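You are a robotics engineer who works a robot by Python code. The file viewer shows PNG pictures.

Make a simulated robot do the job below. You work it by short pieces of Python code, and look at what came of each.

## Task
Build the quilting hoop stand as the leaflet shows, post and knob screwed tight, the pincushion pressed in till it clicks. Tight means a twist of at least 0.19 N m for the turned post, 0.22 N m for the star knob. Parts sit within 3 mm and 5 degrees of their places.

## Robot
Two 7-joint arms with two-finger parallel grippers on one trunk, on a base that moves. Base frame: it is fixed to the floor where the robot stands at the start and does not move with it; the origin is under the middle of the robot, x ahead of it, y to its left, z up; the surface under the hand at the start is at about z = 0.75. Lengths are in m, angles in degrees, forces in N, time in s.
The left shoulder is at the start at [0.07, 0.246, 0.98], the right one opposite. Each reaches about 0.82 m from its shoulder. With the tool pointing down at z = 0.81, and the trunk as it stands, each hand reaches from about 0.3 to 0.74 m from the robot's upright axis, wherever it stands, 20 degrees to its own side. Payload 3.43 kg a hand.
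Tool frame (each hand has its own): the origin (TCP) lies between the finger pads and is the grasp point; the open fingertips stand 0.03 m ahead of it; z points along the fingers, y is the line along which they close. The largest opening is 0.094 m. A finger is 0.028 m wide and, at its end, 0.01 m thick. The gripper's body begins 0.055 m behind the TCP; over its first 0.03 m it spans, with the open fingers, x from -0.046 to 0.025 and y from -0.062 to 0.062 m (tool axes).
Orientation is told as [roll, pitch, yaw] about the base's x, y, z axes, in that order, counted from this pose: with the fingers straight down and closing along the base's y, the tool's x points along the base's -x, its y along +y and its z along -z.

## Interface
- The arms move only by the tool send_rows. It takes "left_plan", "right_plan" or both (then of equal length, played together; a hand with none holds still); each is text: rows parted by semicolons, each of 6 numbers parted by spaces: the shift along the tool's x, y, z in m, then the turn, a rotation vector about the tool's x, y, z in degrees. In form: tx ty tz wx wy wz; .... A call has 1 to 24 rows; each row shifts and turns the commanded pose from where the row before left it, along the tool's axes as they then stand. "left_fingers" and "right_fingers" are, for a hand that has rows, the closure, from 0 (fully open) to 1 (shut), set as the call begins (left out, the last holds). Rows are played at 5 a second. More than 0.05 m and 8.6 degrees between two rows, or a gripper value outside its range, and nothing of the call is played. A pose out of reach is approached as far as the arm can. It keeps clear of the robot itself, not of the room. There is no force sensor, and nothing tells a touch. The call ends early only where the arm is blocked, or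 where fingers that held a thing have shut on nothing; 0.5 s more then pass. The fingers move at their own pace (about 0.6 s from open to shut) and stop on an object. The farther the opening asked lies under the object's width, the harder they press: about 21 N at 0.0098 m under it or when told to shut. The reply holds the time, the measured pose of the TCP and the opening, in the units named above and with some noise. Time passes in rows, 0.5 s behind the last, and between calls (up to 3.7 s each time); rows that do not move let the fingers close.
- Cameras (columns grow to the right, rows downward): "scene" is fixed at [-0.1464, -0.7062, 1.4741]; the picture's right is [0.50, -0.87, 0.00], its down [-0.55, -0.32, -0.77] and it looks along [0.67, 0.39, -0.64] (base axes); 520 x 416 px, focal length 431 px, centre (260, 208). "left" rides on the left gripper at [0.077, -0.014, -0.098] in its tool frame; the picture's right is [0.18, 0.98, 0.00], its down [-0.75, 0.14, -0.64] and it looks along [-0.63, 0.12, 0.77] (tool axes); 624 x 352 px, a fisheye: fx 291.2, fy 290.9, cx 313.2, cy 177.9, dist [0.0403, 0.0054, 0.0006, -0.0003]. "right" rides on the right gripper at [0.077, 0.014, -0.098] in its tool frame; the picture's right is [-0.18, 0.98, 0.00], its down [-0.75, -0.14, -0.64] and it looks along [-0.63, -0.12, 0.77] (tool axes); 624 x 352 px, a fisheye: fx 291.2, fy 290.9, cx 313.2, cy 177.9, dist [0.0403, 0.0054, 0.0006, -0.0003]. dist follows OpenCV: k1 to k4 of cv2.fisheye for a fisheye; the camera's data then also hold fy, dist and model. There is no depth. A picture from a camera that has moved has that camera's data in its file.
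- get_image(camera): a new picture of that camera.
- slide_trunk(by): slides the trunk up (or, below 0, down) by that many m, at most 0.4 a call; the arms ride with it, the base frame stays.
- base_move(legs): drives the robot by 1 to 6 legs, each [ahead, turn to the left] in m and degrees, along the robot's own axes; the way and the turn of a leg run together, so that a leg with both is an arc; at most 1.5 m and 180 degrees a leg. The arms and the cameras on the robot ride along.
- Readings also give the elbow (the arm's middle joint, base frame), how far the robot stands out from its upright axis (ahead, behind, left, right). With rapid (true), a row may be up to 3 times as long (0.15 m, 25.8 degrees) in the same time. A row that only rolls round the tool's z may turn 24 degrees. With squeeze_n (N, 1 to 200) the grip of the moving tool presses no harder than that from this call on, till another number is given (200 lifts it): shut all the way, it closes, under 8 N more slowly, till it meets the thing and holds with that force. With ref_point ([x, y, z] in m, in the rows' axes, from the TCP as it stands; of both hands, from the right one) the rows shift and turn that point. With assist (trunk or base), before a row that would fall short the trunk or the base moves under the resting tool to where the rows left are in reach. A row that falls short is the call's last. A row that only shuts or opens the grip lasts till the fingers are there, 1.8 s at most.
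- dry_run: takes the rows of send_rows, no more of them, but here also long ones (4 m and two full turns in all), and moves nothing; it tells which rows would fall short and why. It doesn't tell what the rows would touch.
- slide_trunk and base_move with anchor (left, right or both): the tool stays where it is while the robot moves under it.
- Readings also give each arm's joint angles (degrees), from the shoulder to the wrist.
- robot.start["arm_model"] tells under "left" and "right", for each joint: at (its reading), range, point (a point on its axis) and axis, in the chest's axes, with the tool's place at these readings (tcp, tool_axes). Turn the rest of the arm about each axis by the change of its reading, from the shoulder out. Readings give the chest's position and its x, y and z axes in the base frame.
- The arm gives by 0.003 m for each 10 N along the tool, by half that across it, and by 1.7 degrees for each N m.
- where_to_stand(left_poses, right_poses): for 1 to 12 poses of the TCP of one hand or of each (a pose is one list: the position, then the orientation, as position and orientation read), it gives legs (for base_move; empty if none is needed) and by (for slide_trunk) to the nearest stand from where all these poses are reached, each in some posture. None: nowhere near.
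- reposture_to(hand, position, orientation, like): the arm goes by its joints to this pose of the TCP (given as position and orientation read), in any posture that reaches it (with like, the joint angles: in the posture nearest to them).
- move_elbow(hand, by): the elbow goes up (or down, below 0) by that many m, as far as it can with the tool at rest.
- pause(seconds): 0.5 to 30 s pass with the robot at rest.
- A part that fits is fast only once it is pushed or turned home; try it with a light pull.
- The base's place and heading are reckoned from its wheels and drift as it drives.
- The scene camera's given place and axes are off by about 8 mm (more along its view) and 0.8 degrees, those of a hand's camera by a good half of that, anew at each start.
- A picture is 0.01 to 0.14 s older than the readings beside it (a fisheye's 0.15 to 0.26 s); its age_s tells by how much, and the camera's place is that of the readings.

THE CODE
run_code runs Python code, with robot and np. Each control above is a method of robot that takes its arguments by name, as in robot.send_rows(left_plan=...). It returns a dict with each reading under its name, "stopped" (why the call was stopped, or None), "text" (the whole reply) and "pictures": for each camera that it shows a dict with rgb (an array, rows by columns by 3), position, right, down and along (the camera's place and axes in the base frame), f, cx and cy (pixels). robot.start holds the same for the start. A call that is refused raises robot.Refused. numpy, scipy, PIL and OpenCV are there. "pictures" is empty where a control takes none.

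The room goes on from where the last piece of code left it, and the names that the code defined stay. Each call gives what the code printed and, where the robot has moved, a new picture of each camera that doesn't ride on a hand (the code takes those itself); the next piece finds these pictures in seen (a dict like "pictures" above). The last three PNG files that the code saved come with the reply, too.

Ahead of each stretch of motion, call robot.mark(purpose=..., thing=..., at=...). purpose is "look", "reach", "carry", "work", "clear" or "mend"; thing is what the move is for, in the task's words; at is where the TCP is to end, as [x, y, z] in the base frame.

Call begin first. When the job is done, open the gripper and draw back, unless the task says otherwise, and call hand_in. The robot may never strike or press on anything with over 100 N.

Request:
begin()

```text
The code runs in /workdir/runs/start0.
time: 0.0
left_position: [0.5178, 0.2132, 1.0227]
left_orientation: [-0.1, 0.0, 0.0]
left_opening: 0.0939
left_joint angles: [162.2, 2.8, 8.2, 83.4, 23.4, -94.9, 36.5]
left_elbow: [0.1852, 0.2553, 1.2453]
right_position: [0.2676, -0.4294, 0.9105]
right_orientation: [-0.1, 0.0, 0.1]
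right_opening: 0.094
right_joint angles: [86.2, 118.2, 117.8, 135.4, -21.5, -133.6, 69.6]
right_elbow: [-0.0409, -0.5173, 1.0025]
trunk travel left (down, up): [-0.56, 0.28]
robot x, y, heading: [-0.0004, 0.0003, -0.1]
stands out: [0.577, 0.272, 0.309, 0.583]
chest position: [-0.0001, -0.0013, 0.9808]
chest axes: [[1.0, 0.0, -0.0001], [0.0, 1.0, 0.0001], [0.0001, -0.0001, 1.0]]
at 0 s; pictures: scene
```

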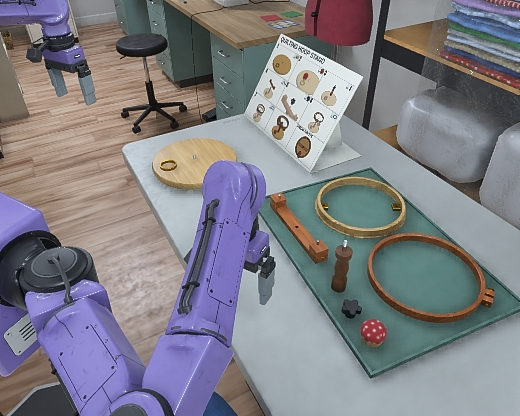

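```python
from PIL import Image
import cv2, json
print({k:v for k,v in robot.start.items() if k not in('pictures','text')})
def grab(c):
    r=robot.get_image(camera=c); p=r['pictures'][c]; return p
def save(p,name,sc=2,box=None):
    im=Image.fromarray(np.asarray(p['rgb'] if isinstance(p,dict) else p).astype(np.uint8))
    if box: im=im.crop(box)
    im=im.resize((int(im.width*sc),int(im.height*sc)),Image.LANCZOS); im.save(name)
S=grab('scene');L=grab('left');R=grab('right')
for p in(S,L,R): print({k:v for k,v in p.items() if k!='rgb'})
save(S,'s.png',3);save(L,'l.png');save(R,'r.png')
```

```text
{'stopped': None, 'time': 0.0, 'left_position': [0.5178, 0.2132, 1.0227], 'left_orientation': [-0.1, 0.0, 0.0], 'left_opening': 0.0939, 'left_joint angles': [162.2, 2.8, 8.2, 83.4, 23.4, -94.9, 36.5], 'left_elbow': [0.1852, 0.2553, 1.2453], 'right_position': [0.2676, -0.4294, 0.9105], 'right_orientation': [-0.1, 0.0, 0.1], 'right_opening': 0.094, 'right_joint angles': [86.2, 118.2, 117.8, 135.4, -21.5, -133.6, 69.6], 'right_elbow': [-0.0409, -0.5173, 1.0025], 'trunk travel left (down, up)': [-0.56, 0.28], 'robot x, y, heading': [-0.0004, 0.0003, -0.1], 'stands out': [0.577, 0.272, 0.309, 0.583], 'chest position': [-0.0001, -0.0013, 0.9808], 'chest axes': [[1.0, 0.0, -0.0001], [0.0, 1.0, 0.0001], [0.0001, -0.0001, 1.0]], 'arm_model': {'left': {'at': [162.19, 2.76, 8.19, 83.43, 23.39, -94.92, 36.55], 'range': [[-66.0, 170.0], [-23.0, 147.0], [-147.0, 147.0], [2.0, 144.0], [-164.0, 164.0], [-164.0, 164.0], [-172.0, 172.0]], 'point': [[0.0699, 0.1772, 0.0001], [0.0699, 0.2464, 0.0], [0.0965, 0.2506, 0.0826], [0.1864, 0.2562, 0.2666], [0.2963, 0.2436, 0.2758], [0.5177, 0.2127, 0.2336], [0.5177, 0.2127, 0.1786]], 'axis': [[0.0, -1.0, 0.0001], [-0.9521, 0.0, 0.3058], [-0.3055, -0.0483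, -0.951], [0.121, 0.9886, -0.0891], [-0.9732, 0.1358, 0.1855], [-0.5157, -0.6957, 0.5], [-0.0003, 0.0, 1.0]], 'slides': [False, False, False, False, False, False, False], 'tcp': [0.5178, 0.2127, 0.0436], 'tool_axes': [[-1.0, -0.0001, -0.0003], [-0.0001, 1.0, 0.0], [0.0003, 0.0, -1.0]]}, 'right': {'at': [86.16, 118.25, 117.76, 135.42, -21.53, -133.59, 69.56], 'range': [[-66.0, 170.0], [-23.0, 147.0], [-147.0, 147.0], [2.0, 144.0], [-164.0, 164.0], [-164.0, 164.0], [-172.0, 172.0]], 'point': [[0.0699, -0.1769, 0.0001], [0.0699, -0.2461, 0.0001], [0.0289, -0.3227, 0.0029], [-0.0428, -0.5136, 0.0215], [0.0612, -0.5051, 0.0595], [0.2668, -0.4293, 0.1203], [0.2669, -0.4293, 0.0653]], 'axis': [[0.0, -1.0, 0.0001], [-0.0669, -0.0001, -0.9978], [-0.4722, -0.8809, 0.0318], [-0.3503, 0.2206, 0.9103], [0.9041, 0.3335, 0.2671], [0.8121, -0.3022, -0.4992], [0.0008, -0.0013, -1.0]], 'slides': [False, False, False, False, False, False, False], 'tcp': [0.267, -0.4295, -0.0697], 'tool_axes': [[-1.0, -0.001, -0.0008], [-0.001, 1.0, -0.0013], [0.0008, -0.0013, -1.0]]}}}
{'position': array([-0.1464, -0.7062,  1.4741]), 'right': array([ 0.5001, -0.866 ,  0.    ]), 'down': array([-0.5521, -0.3188, -0.7704]), 'along': array([ 0.6672,  0.3853, -0.6375]), 'f': 431.3, 'cx': 260.0, 'cy': 208.0, 'age_s': 0.016}
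{'position': array([0.4412, 0.1981, 1.1233]), 'right': array([-1.845e-01,  9.828e-01,  1.000e-04]), 'down': array([0.7535, 0.1414, 0.6421]), 'along': array([ 0.631 ,  0.1185, -0.7667]), 'f': 291.2, 'cx': 313.2, 'cy': 177.9, 'fy': 290.9, 'dist': array([ 0.0403,  0.0054,  0.0006, -0.0003]), 'model': 'fisheye', 'age_s': 0.233}
{'position': array([ 0.1897, -0.4149,  1.0076]), 'right': array([ 1.828e-01,  9.831e-01, -6.000e-04]), 'down': array([ 0.7535, -0.1398,  0.6424]), 'along': array([ 0.6315, -0.1179, -0.7664]), 'f': 291.2, 'cx': 313.2, 'cy': 177.9, 'fy': 290.9, 'dist': array([ 0.0403,  0.0054,  0.0006, -0.0003]), 'model': 'fisheye', 'age_s': 0.188}
at 0 s; pictures: s.png, l.png, r.png
```

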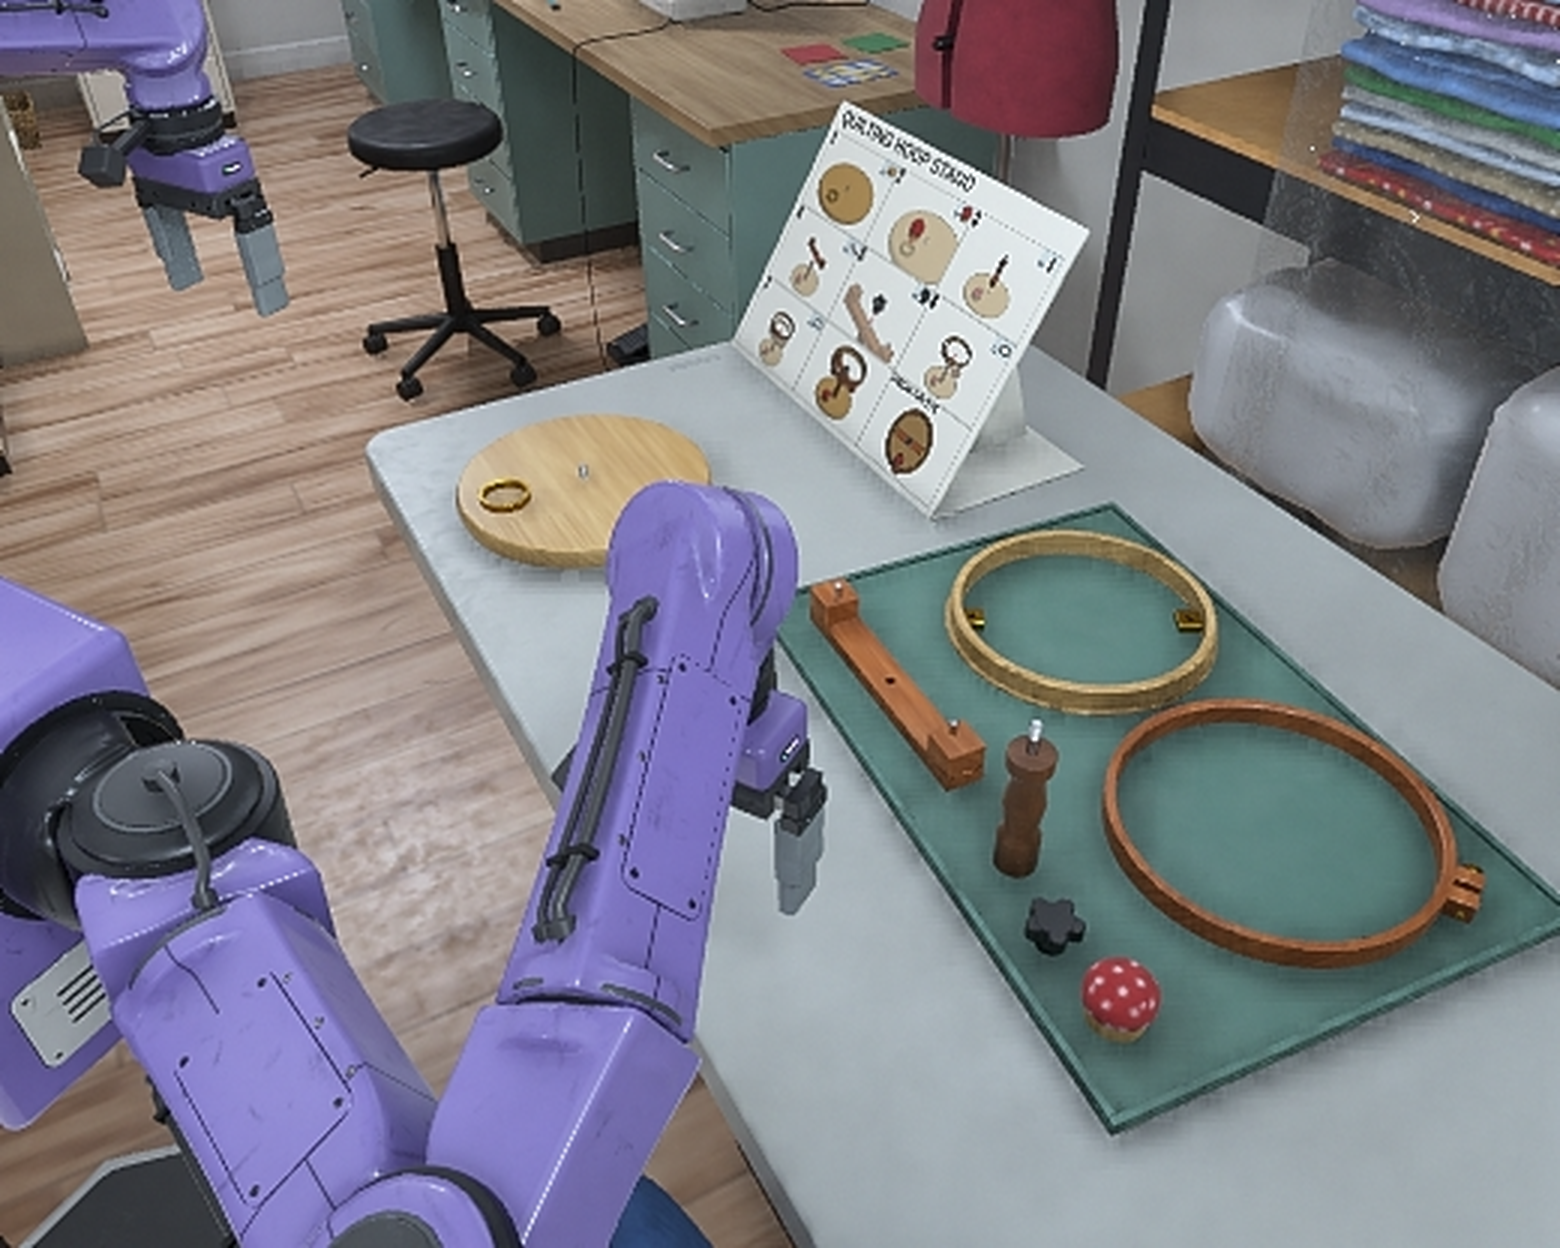

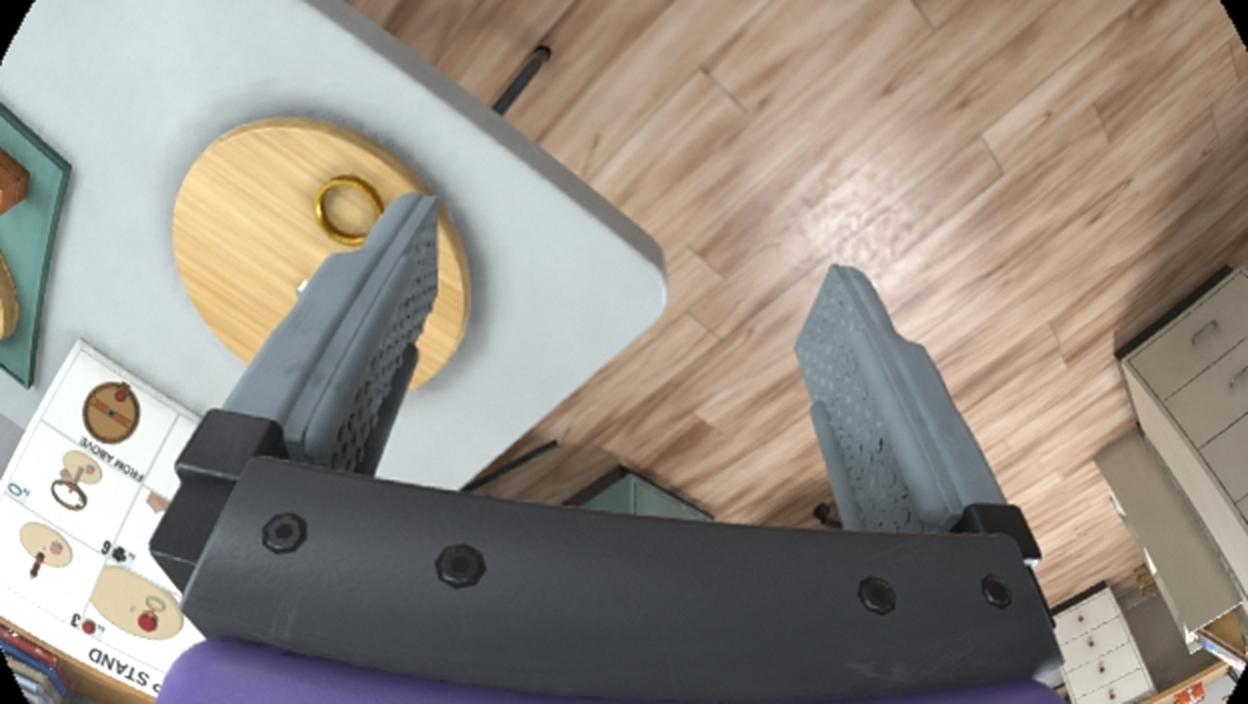

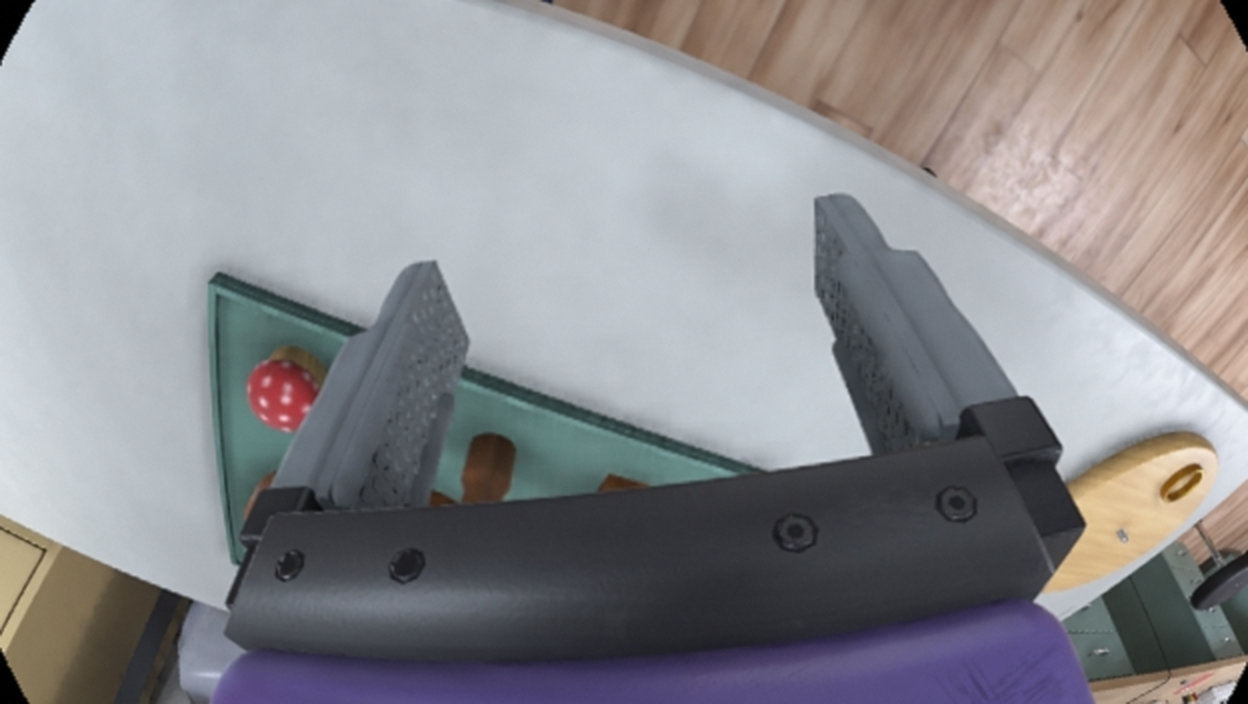

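```python
def avg(c,n=8):
    ps=[grab(c) for _ in range(n)]
    p=dict(ps[-1]); p['rgb']=np.mean([np.asarray(q['rgb'],float) for q in ps],0)
    for k in('position','right','down','along'): p[k]=np.mean([q[k] for q in ps],0)
    return p
S0=avg('scene',16);L0=avg('left',8);R0=avg('right',8)
src=np.float32([[843,101],[1089,231],[934,516],[733,341]])/3-1/3
dst=np.float32([[0,0],[1400,0],[1400,1300],[0,1300]])
H=cv2.getPerspectiveTransform(src,dst)
w=cv2.warpPerspective(S0['rgb'].astype(np.float32),H,(1400,1300),flags=cv2.INTER_CUBIC)
save(np.clip(w,0,255),'leaf.png',1)
save(np.clip(L0['rgb'][::-1,::-1],0,255),'l.png',6,(500,0,624,200))
save(S0,'s.png',5,(255,160,520,385))
```

```text
at 0 s; pictures: leaf.png, l.png, s.png
```

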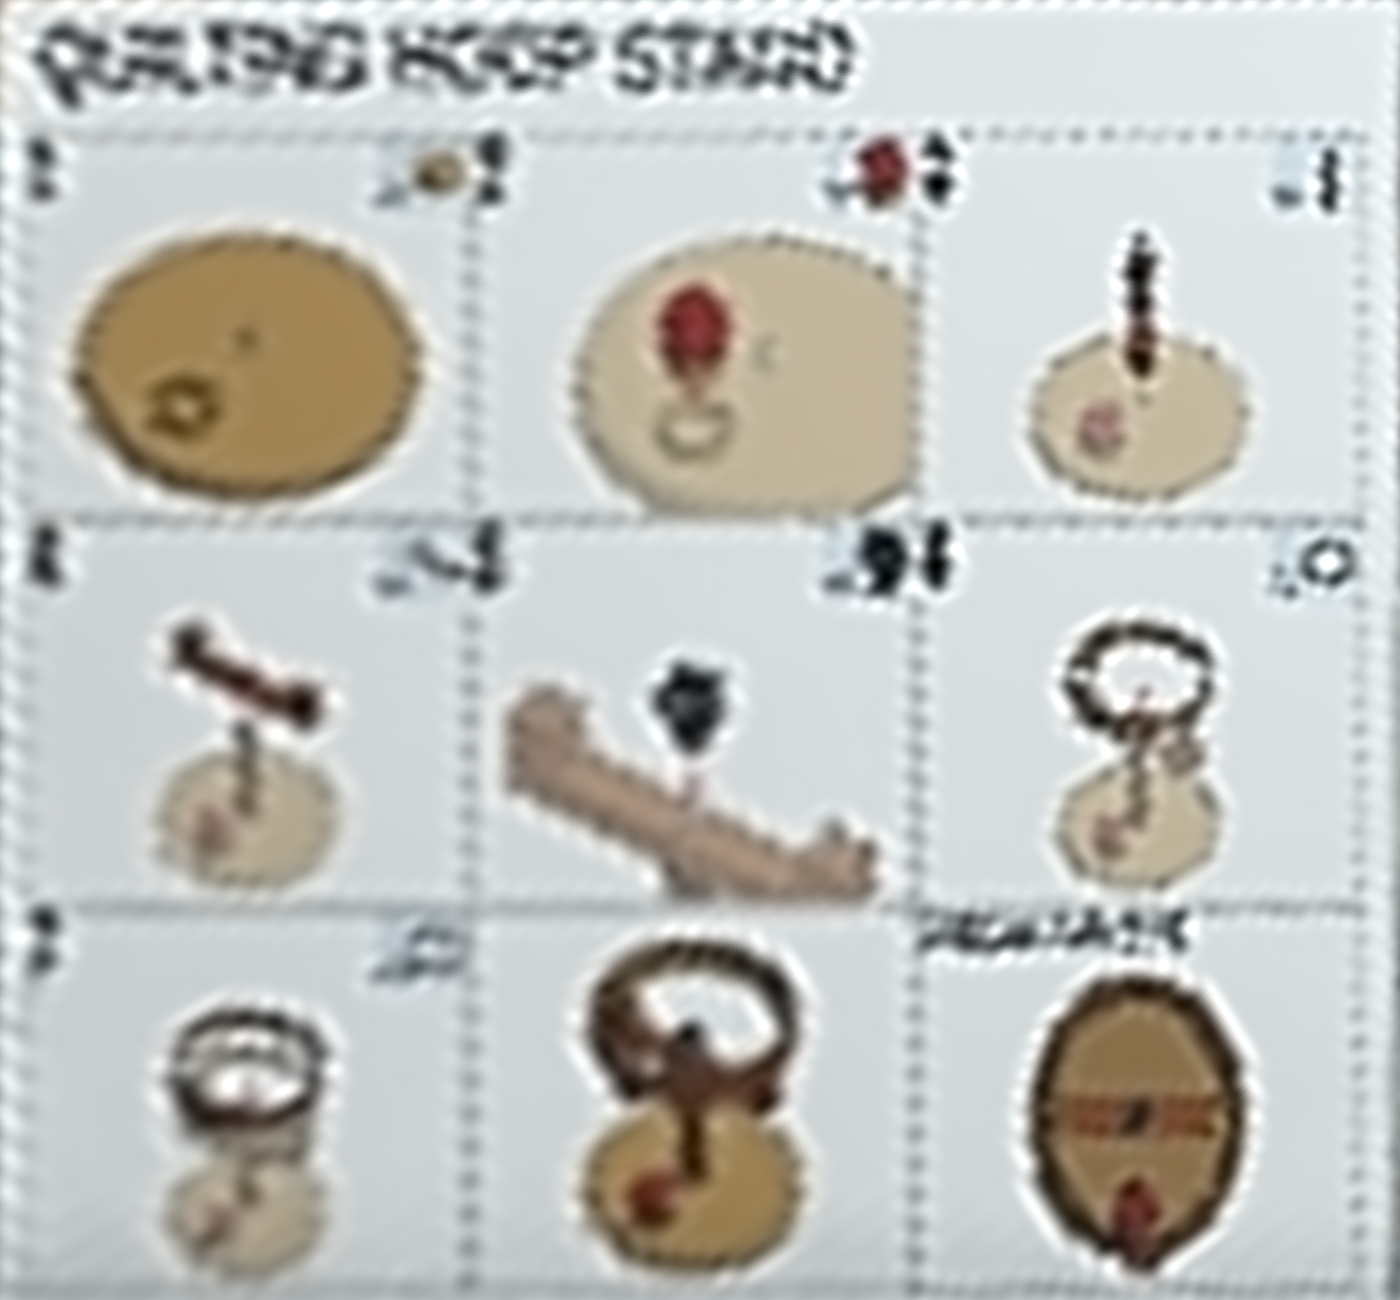

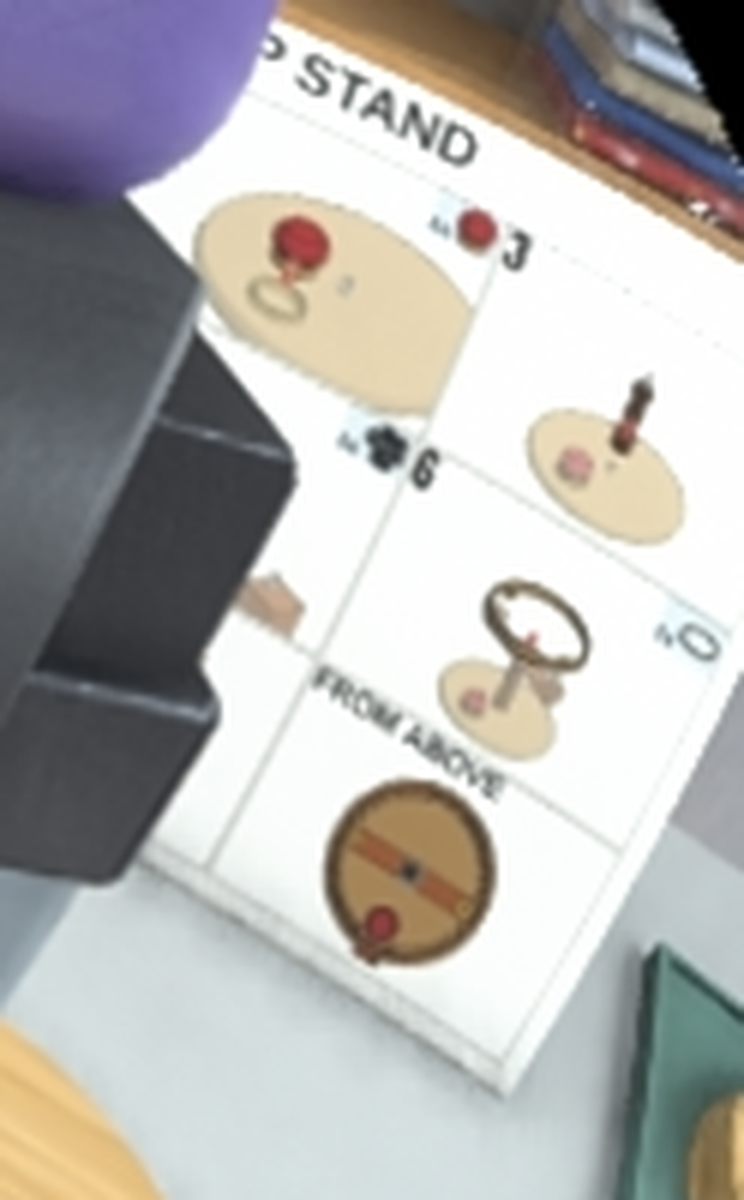

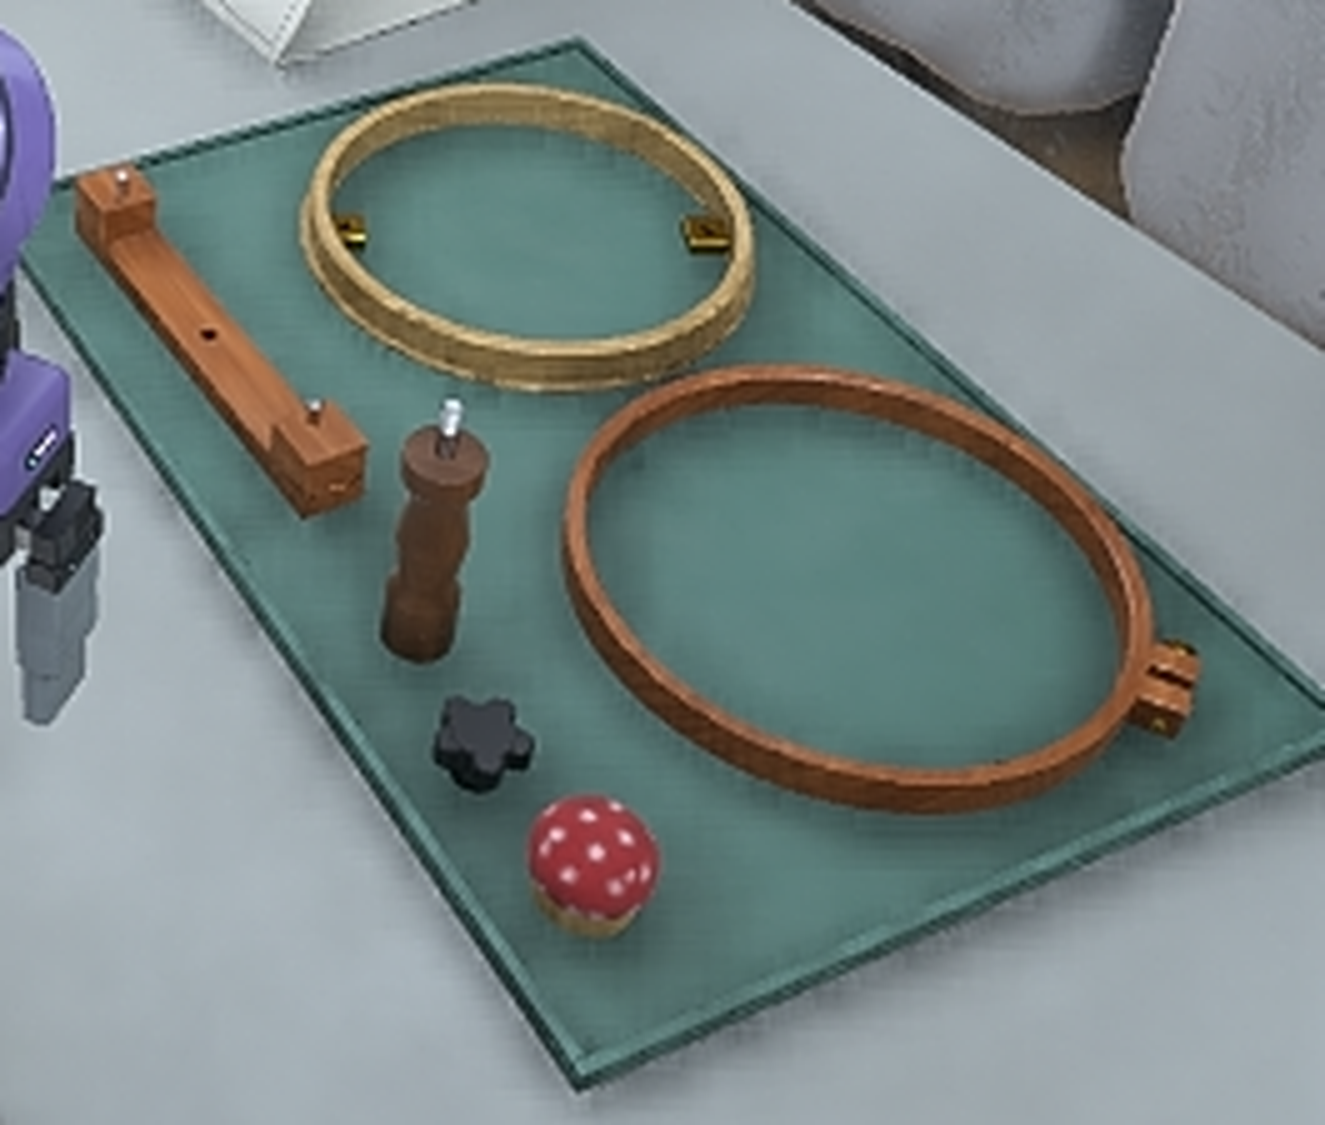

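```python
from scipy.spatial.transform import Rotation as Rot
from scipy.optimize import least_squares
np.set_printoptions(precision=4,suppress=True)
def camR(p):
    M=np.array([p['right'],p['down'],p['along']],float).T
    u,_,vt=np.linalg.svd(M); return u@vt
def ray(p,u,v):
    if p.get('model')=='fisheye':
        x=(u-p['cx'])/p['f']; y=(v-p['cy'])/p['fy']; td=np.hypot(x,y); k=p['dist']; t=td
        for _ in range(20): t=td/(1+k[0]*t**2+k[1]*t**4+k[2]*t**6+k[3]*t**8)
        d=np.array([x/td*np.sin(t),y/td*np.sin(t),np.cos(t)]) if td>1e-9 else np.array([0,0,1.])
    else:
        d=np.array([(u-p['cx'])/p['f'],(v-p['cy'])/p['f'],1.]); d/=np.linalg.norm(d)
    return camR(p)@d
def proj(p,X):
    X=np.asarray(X,float); c=(X-np.asarray(p['position']))@camR(p)
    if p.get('model')=='fisheye':
        r=np.hypot(c[...,0],c[...,1])+1e-12; t=np.arctan2(r,c[...,2]); k=p['dist']
        td=t*(1+k[0]*t**2+k[1]*t**4+k[2]*t**6+k[3]*t**8)
        return np.stack([p['cx']+p['f']*td*c[...,0]/r,p['cy']+p['fy']*td*c[...,1]/r],-1)
    return np.stack([p['cx']+p['f']*c[...,0]/c[...,2],p['cy']+p['f']*c[...,1]/c[...,2]],-1)
def onz(p,u,v,z):
    d=ray(p,u,v);o=np.asarray(p['position']);return o+d*(z-o[2])/d[2]
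def tri(obs):
    A=np.zeros((3,3));b=np.zeros(3)
    for p,u,v in obs:
        d=ray(p,u,v);M=np.eye(3)-np.outer(d,d);A+=M;b+=M@p['position']
    X=np.linalg.solve(A,b)
    return X,[np.round(proj(p,X)-[u,v],1) for p,u,v in obs]
def ortho(p,z,x0,x1,y0,y1,res=0.0005,name=None,grid=0.02):
    # picture: up = +x, left = +y
    xs=np.arange(x1,x0,-res);ys=np.arange(y1,y0,-res)
    X,Y=np.meshgrid(xs,ys,indexing='ij');uv=proj(p,np.stack([X,Y,np.full_like(X,z)],-1)).astype(np.float32)
    im=np.clip(cv2.remap(np.asarray(p['rgb'],np.float32),uv[...,0],uv[...,1],cv2.INTER_CUBIC),0,255).astype(np.uint8).copy()
    if grid:
        ov=im.copy()
        for g in np.arange(np.ceil(x0/grid)*grid,x1,grid):
            r=int(round((x1-g)/res));cv2.line(ov,(0,r),(im.shape[1],r),(0,0,255),1)
        for g in np.arange(np.ceil(y0/grid)*grid,y1,grid):
            c=int(round((y1-g)/res));cv2.line(ov,(c,0),(c,im.shape[0]),(0,0,255),1)
        im=cv2.addWeighted(im,.75,ov,.25,0)
        for g in np.arange(np.ceil(x0/grid)*grid,x1,grid):
            cv2.putText(im,'%d'%round(g*1000),(0,int(round((x1-g)/res))-2),0,.4,(255,0,0),1)
        for g in np.arange(np.ceil(y0/grid)*grid,y1,grid):
            cv2.putText(im,'%d'%round(g*1000),(int(round((y1-g)/res))+1,12),0,.35,(255,0,0),1)
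    if name: Image.fromarray(im).save(name)
    return im
def zoom(p,box,sc,name,pts=None,curves=None,step=10):
    x0,y0,x1,y1=box
    a=np.asarray(p['rgb'],np.float32)[y0:y1,x0:x1]
    im=np.clip(cv2.resize(a,None,fx=sc,fy=sc,interpolation=cv2.INTER_CUBIC),0,255).astype(np.uint8).copy()
    T=lambda q:((np.asarray(q)-[x0,y0]+.5)*sc-.5)
    for u in range((x0//step+1)*step,x1,step):
        c=int(T([u,0])[0]);cv2.line(im,(c,0),(c,8),(255,0,0),1);cv2.putText(im,str(u),(c-10,20),0,.4,(255,0,0),1)
    for v in range((y0//step+1)*step,y1,step):
        c=int(T([0,v])[1]);cv2.line(im,(0,c),(8,c),(255,0,0),1);cv2.putText(im,str(v),(10,c+4),0,.4,(255,0,0),1)
    cols=[(0,255,0),(255,0,255),(0,255,255),(255,255,0),(255,0,0),(0,0,255)]
    for i,cv in enumerate(curves or []):
        for q in T(proj(p,cv)): cv2.circle(im,(int(round(q[0])),int(round(q[1]))),1,cols[i%6],-1)
    for X in pts or []:
        q=T(proj(p,X));cv2.drawMarker(im,(int(round(q[0])),int(round(q[1]))),(0,255,0),cv2.MARKER_CROSS,12,1)
    Image.fromarray(im).save(name)
def circ(c,r,n=72):
    a=np.linspace(0,2*np.pi,n,endpoint=False);return np.asarray(c)+r*np.stack([np.cos(a),np.sin(a),0*a],-1)
ortho(S0,0.755,0.2,0.95,-0.7,0.3,0.0008,'o.png',0.05)
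zoom(S0,(140,125,250,200),10,'a.png')
zoom(L0,(70,45,250,205),6,'b.png')
```

```text
at 0 s; pictures: o.png, a.png, b.png
```

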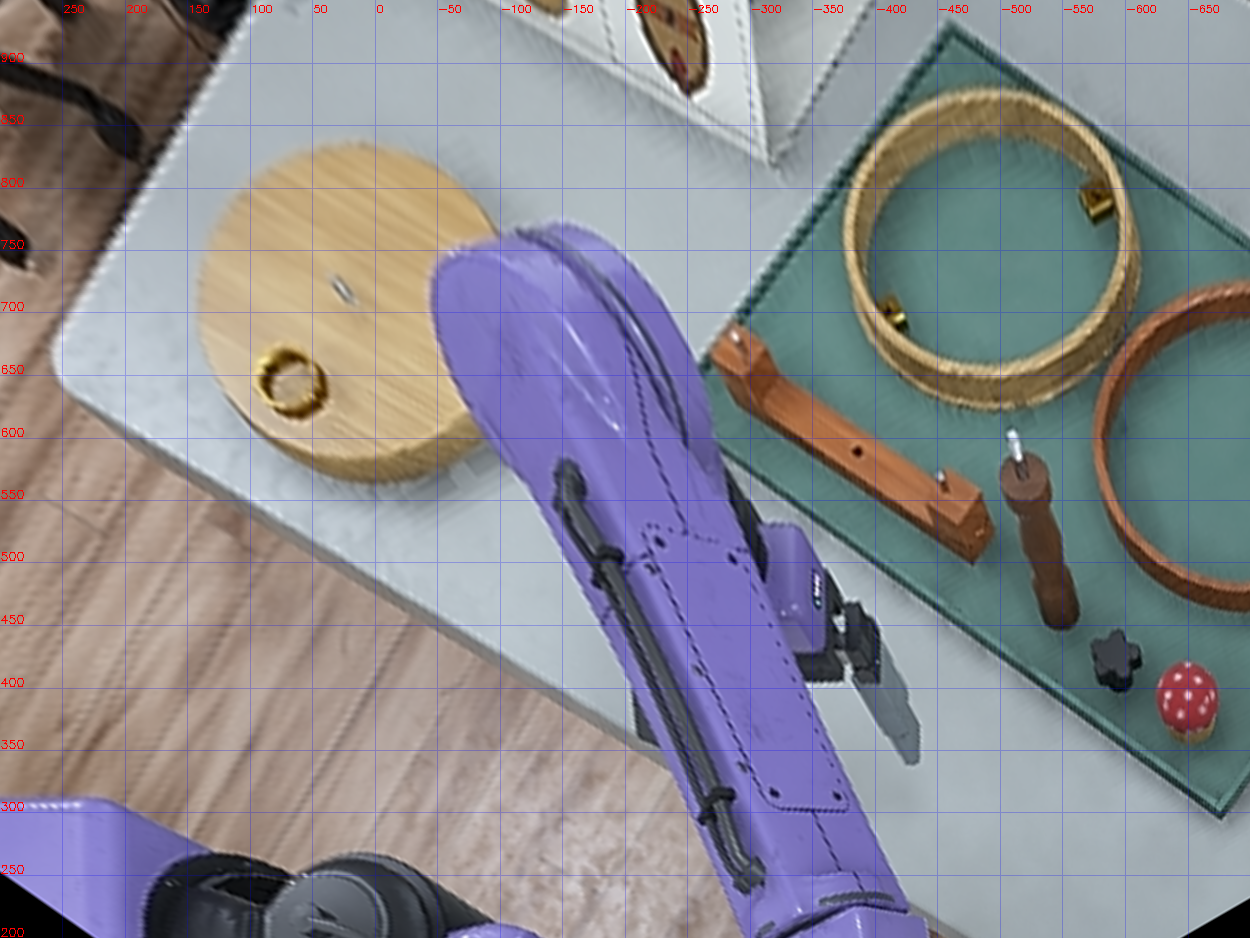

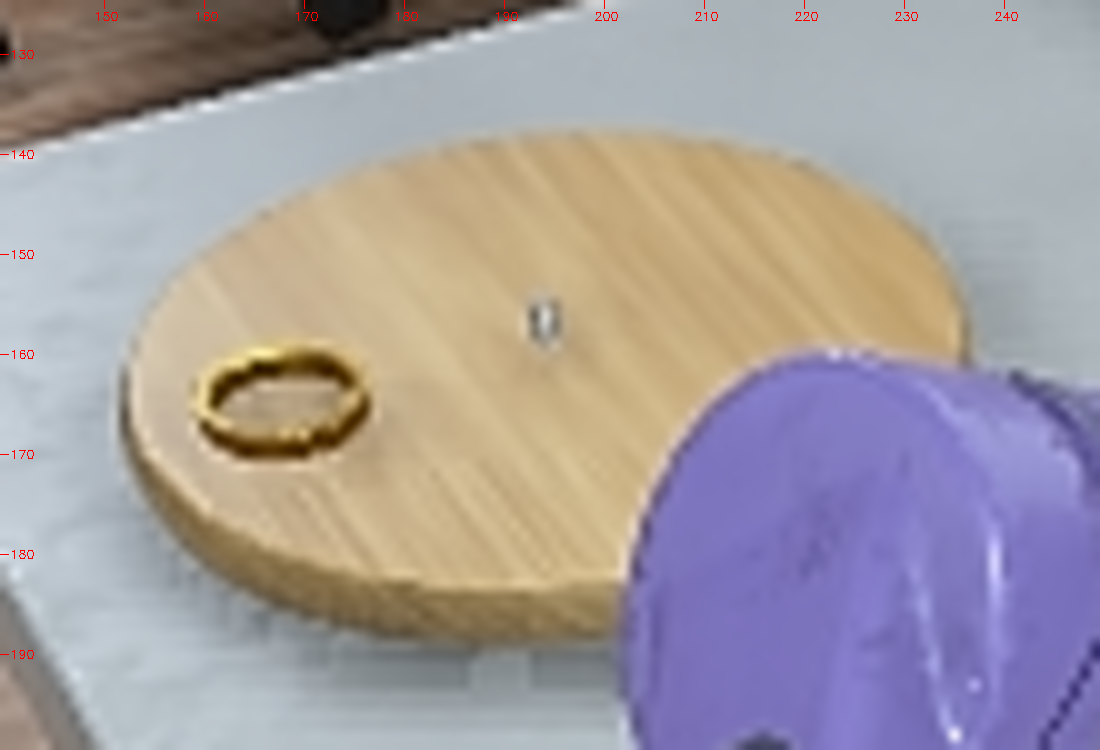

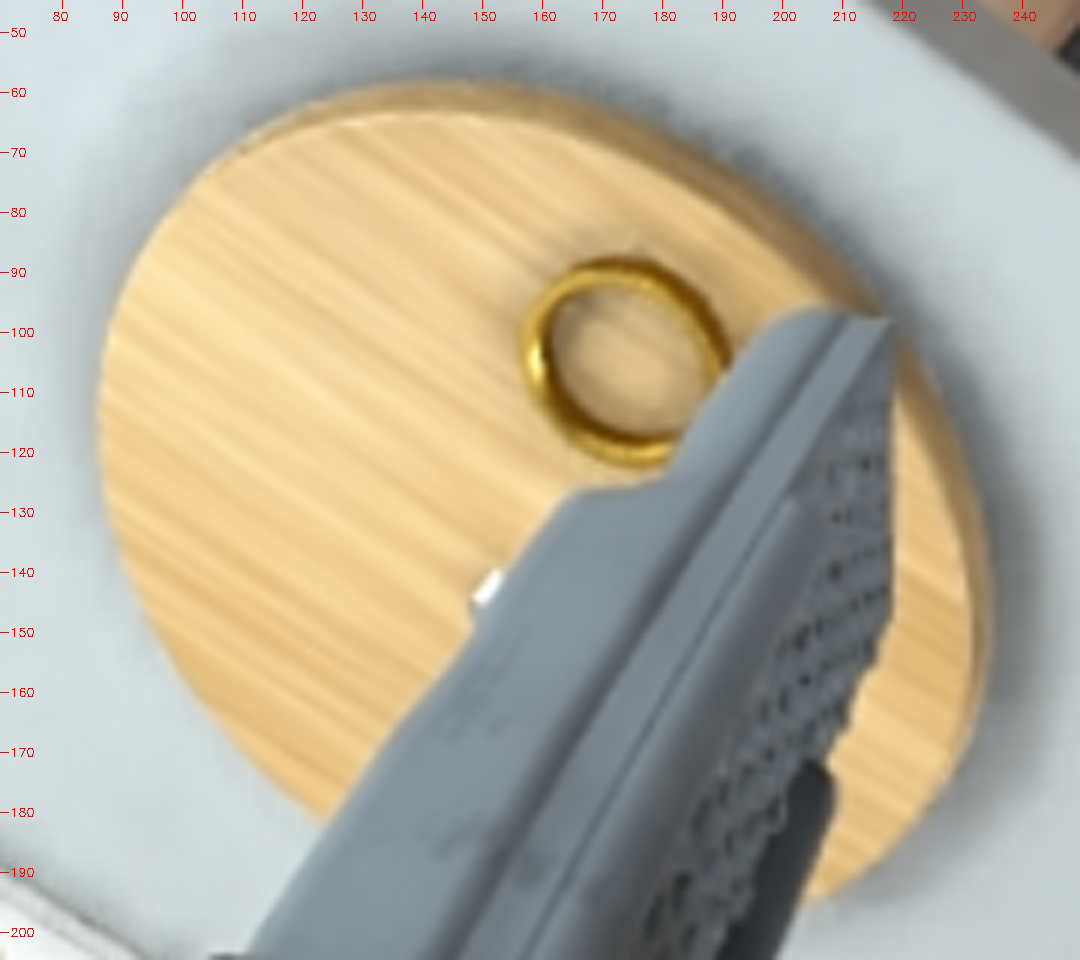

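```python
zoom(S0,(0,290,300,416),4,'a.png',step=20,curves=[circ([0,0,0.0],0.3),circ([0,0,0.3],0.3)])
ortho(L0,0.0,-0.1,1.3,-0.5,0.9,0.0015,'b.png',0.1)
ortho(R0,0.0,-0.5,1.0,-0.8,0.7,0.0015,'c.png',0.1)
for z in (0,.1,.2,.3,.4,.5,.6): print(z,onz(S0,220,400,z),onz(S0,235,414,z),onz(S0,55,383,z),onz(R0,274,1,z))
for uv in [(124,152),(180,257),(235,350),(270,414)]: print(onz(S0,*uv,0.75))
for uv in [(155,0),(250,72),(320,128)]: print('L',onz(L0,*uv,0.75))
for uv in [(255,0),(400,60),(550,158),(620,212)]: print('R',onz(R0,*uv,0.75))
```

```text
0 [ 0.4174 -0.2196  0.    ] [ 0.4026 -0.291   0.    ] [0.1724 0.3295 0.    ] [ 0.2616 -0.5579  0.    ]
0.1 [ 0.3792 -0.2526  0.1   ] [ 0.3654 -0.3192  0.1   ] [0.1508 0.2592 0.1   ] [ 0.2544 -0.5437  0.1   ]
0.2 [ 0.3409 -0.2856  0.2   ] [ 0.3281 -0.3473  0.2   ] [0.1291 0.189  0.2   ] [ 0.2473 -0.5295  0.2   ]
0.3 [ 0.3027 -0.3186  0.3   ] [ 0.2909 -0.3755  0.3   ] [0.1075 0.1187 0.3   ] [ 0.2402 -0.5153  0.3   ]
0.4 [ 0.2644 -0.3516  0.4   ] [ 0.2537 -0.4037  0.4   ] [0.0859 0.0484 0.4   ] [ 0.233  -0.5011  0.4   ]
0.5 [ 0.2262 -0.3846  0.5   ] [ 0.2164 -0.4318  0.5   ] [ 0.0643 -0.0218  0.5   ] [ 0.2259 -0.4869  0.5   ]
0.6 [ 0.1879 -0.4176  0.6   ] [ 0.1792 -0.46    0.6   ] [ 0.0426 -0.0921  0.6   ] [ 0.2188 -0.4727  0.6   ]
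[0.6366 0.2365 0.75  ]
[ 0.3646 -0.1972  0.75  ]
[ 0.2245 -0.4376  0.75  ]
[ 0.1525 -0.5529  0.75  ]
L [0.4949 0.0033 0.75  ]
L [0.5825 0.1388 0.75  ]
L [0.6523 0.2479 0.75  ]
R [ 0.2034 -0.4668  0.75  ]
R [ 0.2783 -0.351   0.75  ]
R [ 0.4256 -0.1356  0.75  ]
R [0.6057 0.1451 0.75  ]
at 0 s; pictures: a.png, b.png, c.png
```

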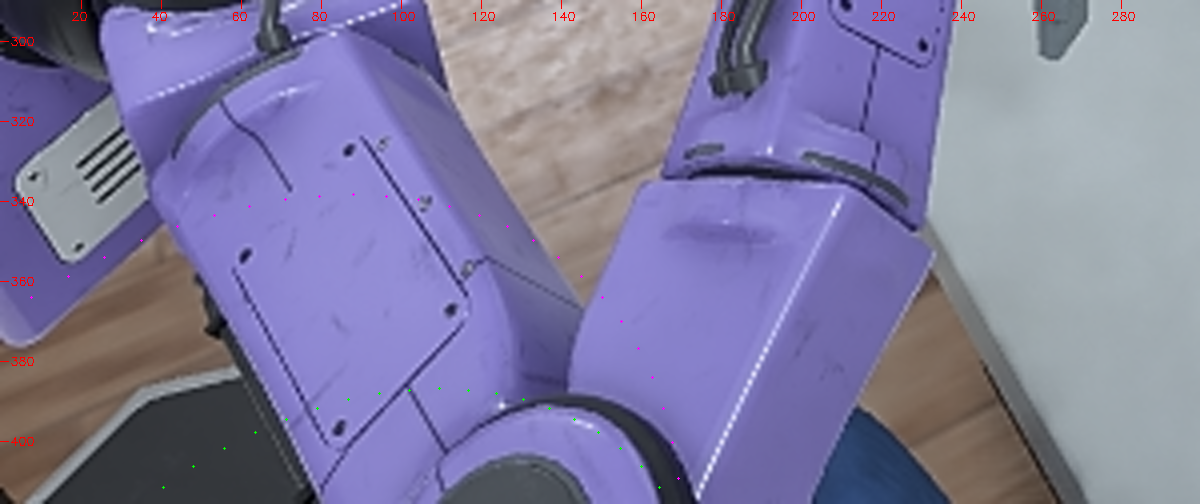

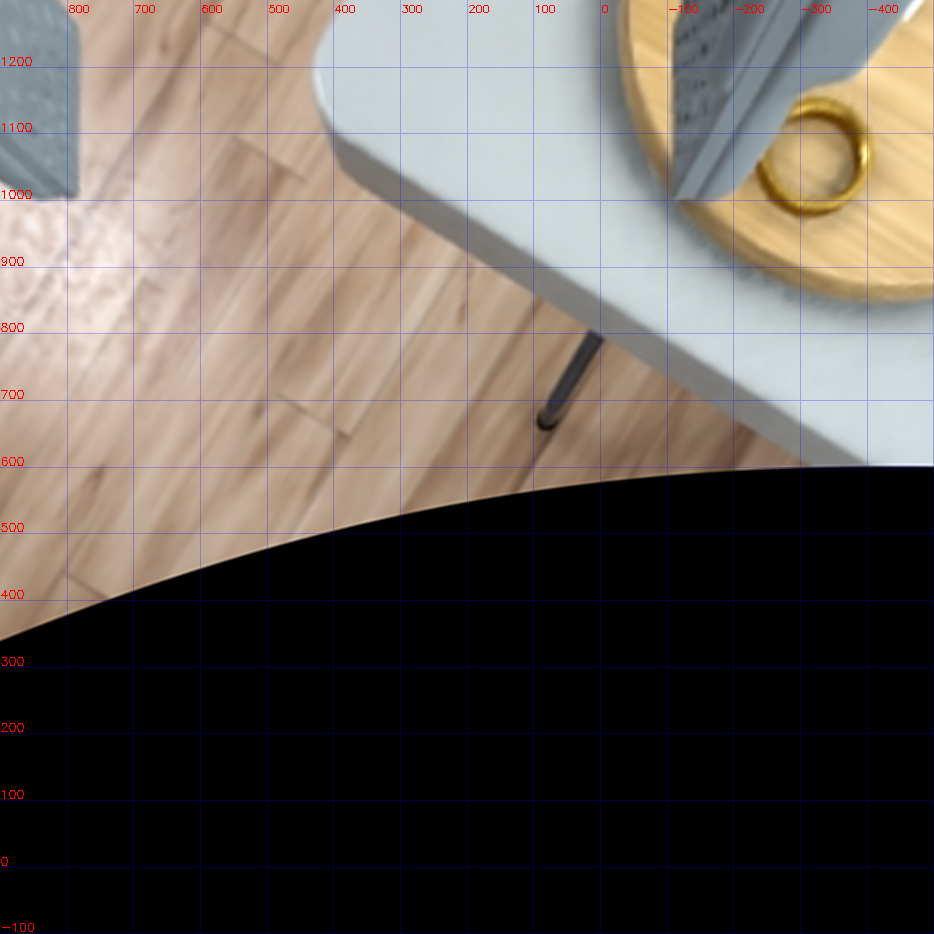

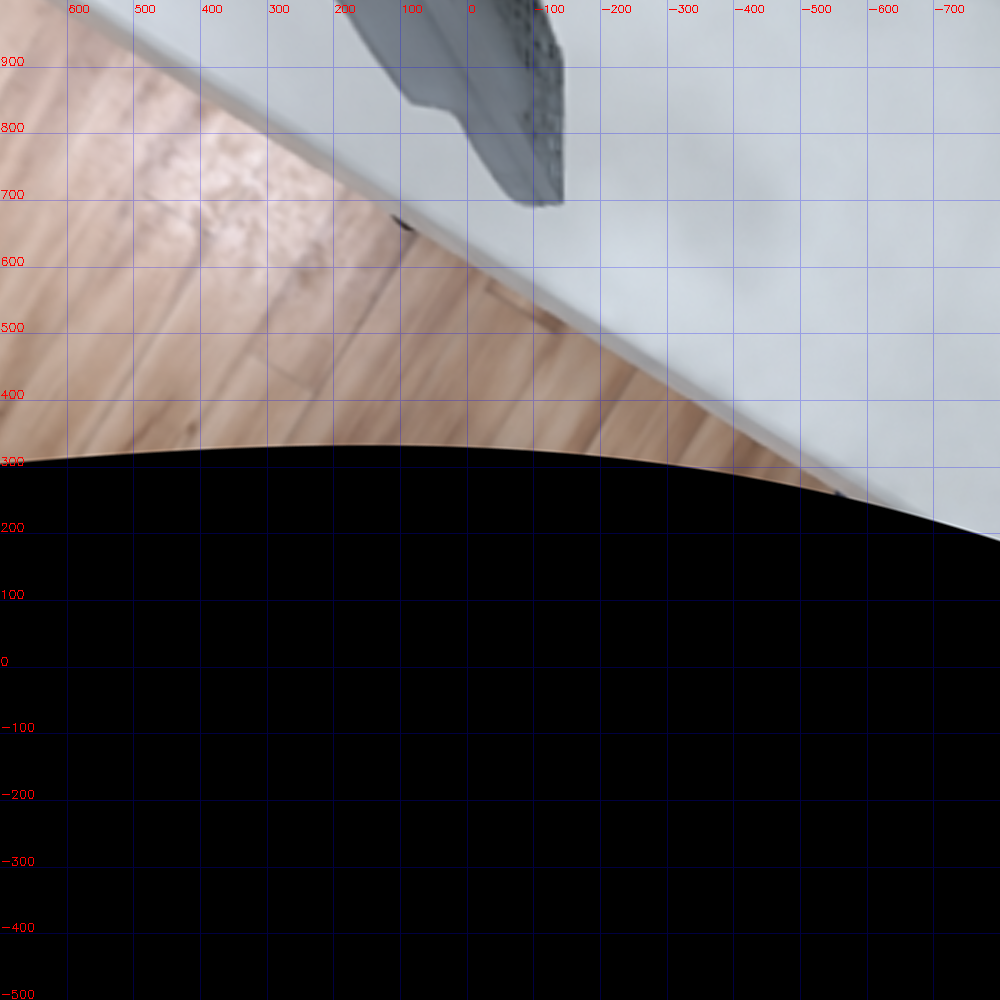

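```python
ortho(S0,0.15,-0.1,0.7,-0.6,0.5,0.001,'a.png',0.1)
zoom(S0,(180,370,260,416),12,'b.png')
zoom(R0,(240,0,320,30),12,'c.png')
for z in (0,.15,.3,.45,.6,.9):
    P=np.array([onz(S0,u,v,z) for u,v in[(213.5,391),(221,396),(228,403),(233,409),(237,415)]])
    f=least_squares(lambda c:np.hypot(*(P[:,:2]-c[:2]).T)-c[2],[*(P[2,:2]-[.1,0]),.1]);print(z,f.x,P[0],P[-1])
```

```text
0 [ 0.1739 -0.1773  0.2593] [ 0.4329 -0.1813  0.    ] [ 0.4032 -0.2987  0.    ]
0.15 [ 0.1413 -0.2311  0.2329] [ 0.374  -0.2348  0.15  ] [ 0.3473 -0.3402  0.15  ]
0.3 [ 0.1087 -0.2849  0.2065] [ 0.315  -0.2882  0.3   ] [ 0.2913 -0.3816  0.3   ]
0.45 [ 0.0761 -0.3387  0.1802] [ 0.2561 -0.3416  0.45  ] [ 0.2354 -0.4231  0.45  ]
0.6 [ 0.0435 -0.3926  0.1538] [ 0.1971 -0.395   0.6   ] [ 0.1795 -0.4646  0.6   ]
0.9 [-0.0217 -0.5002  0.101 ] [ 0.0792 -0.5018  0.9   ] [ 0.0676 -0.5475  0.9   ]
at 0 s; pictures: a.png, b.png, c.png
```

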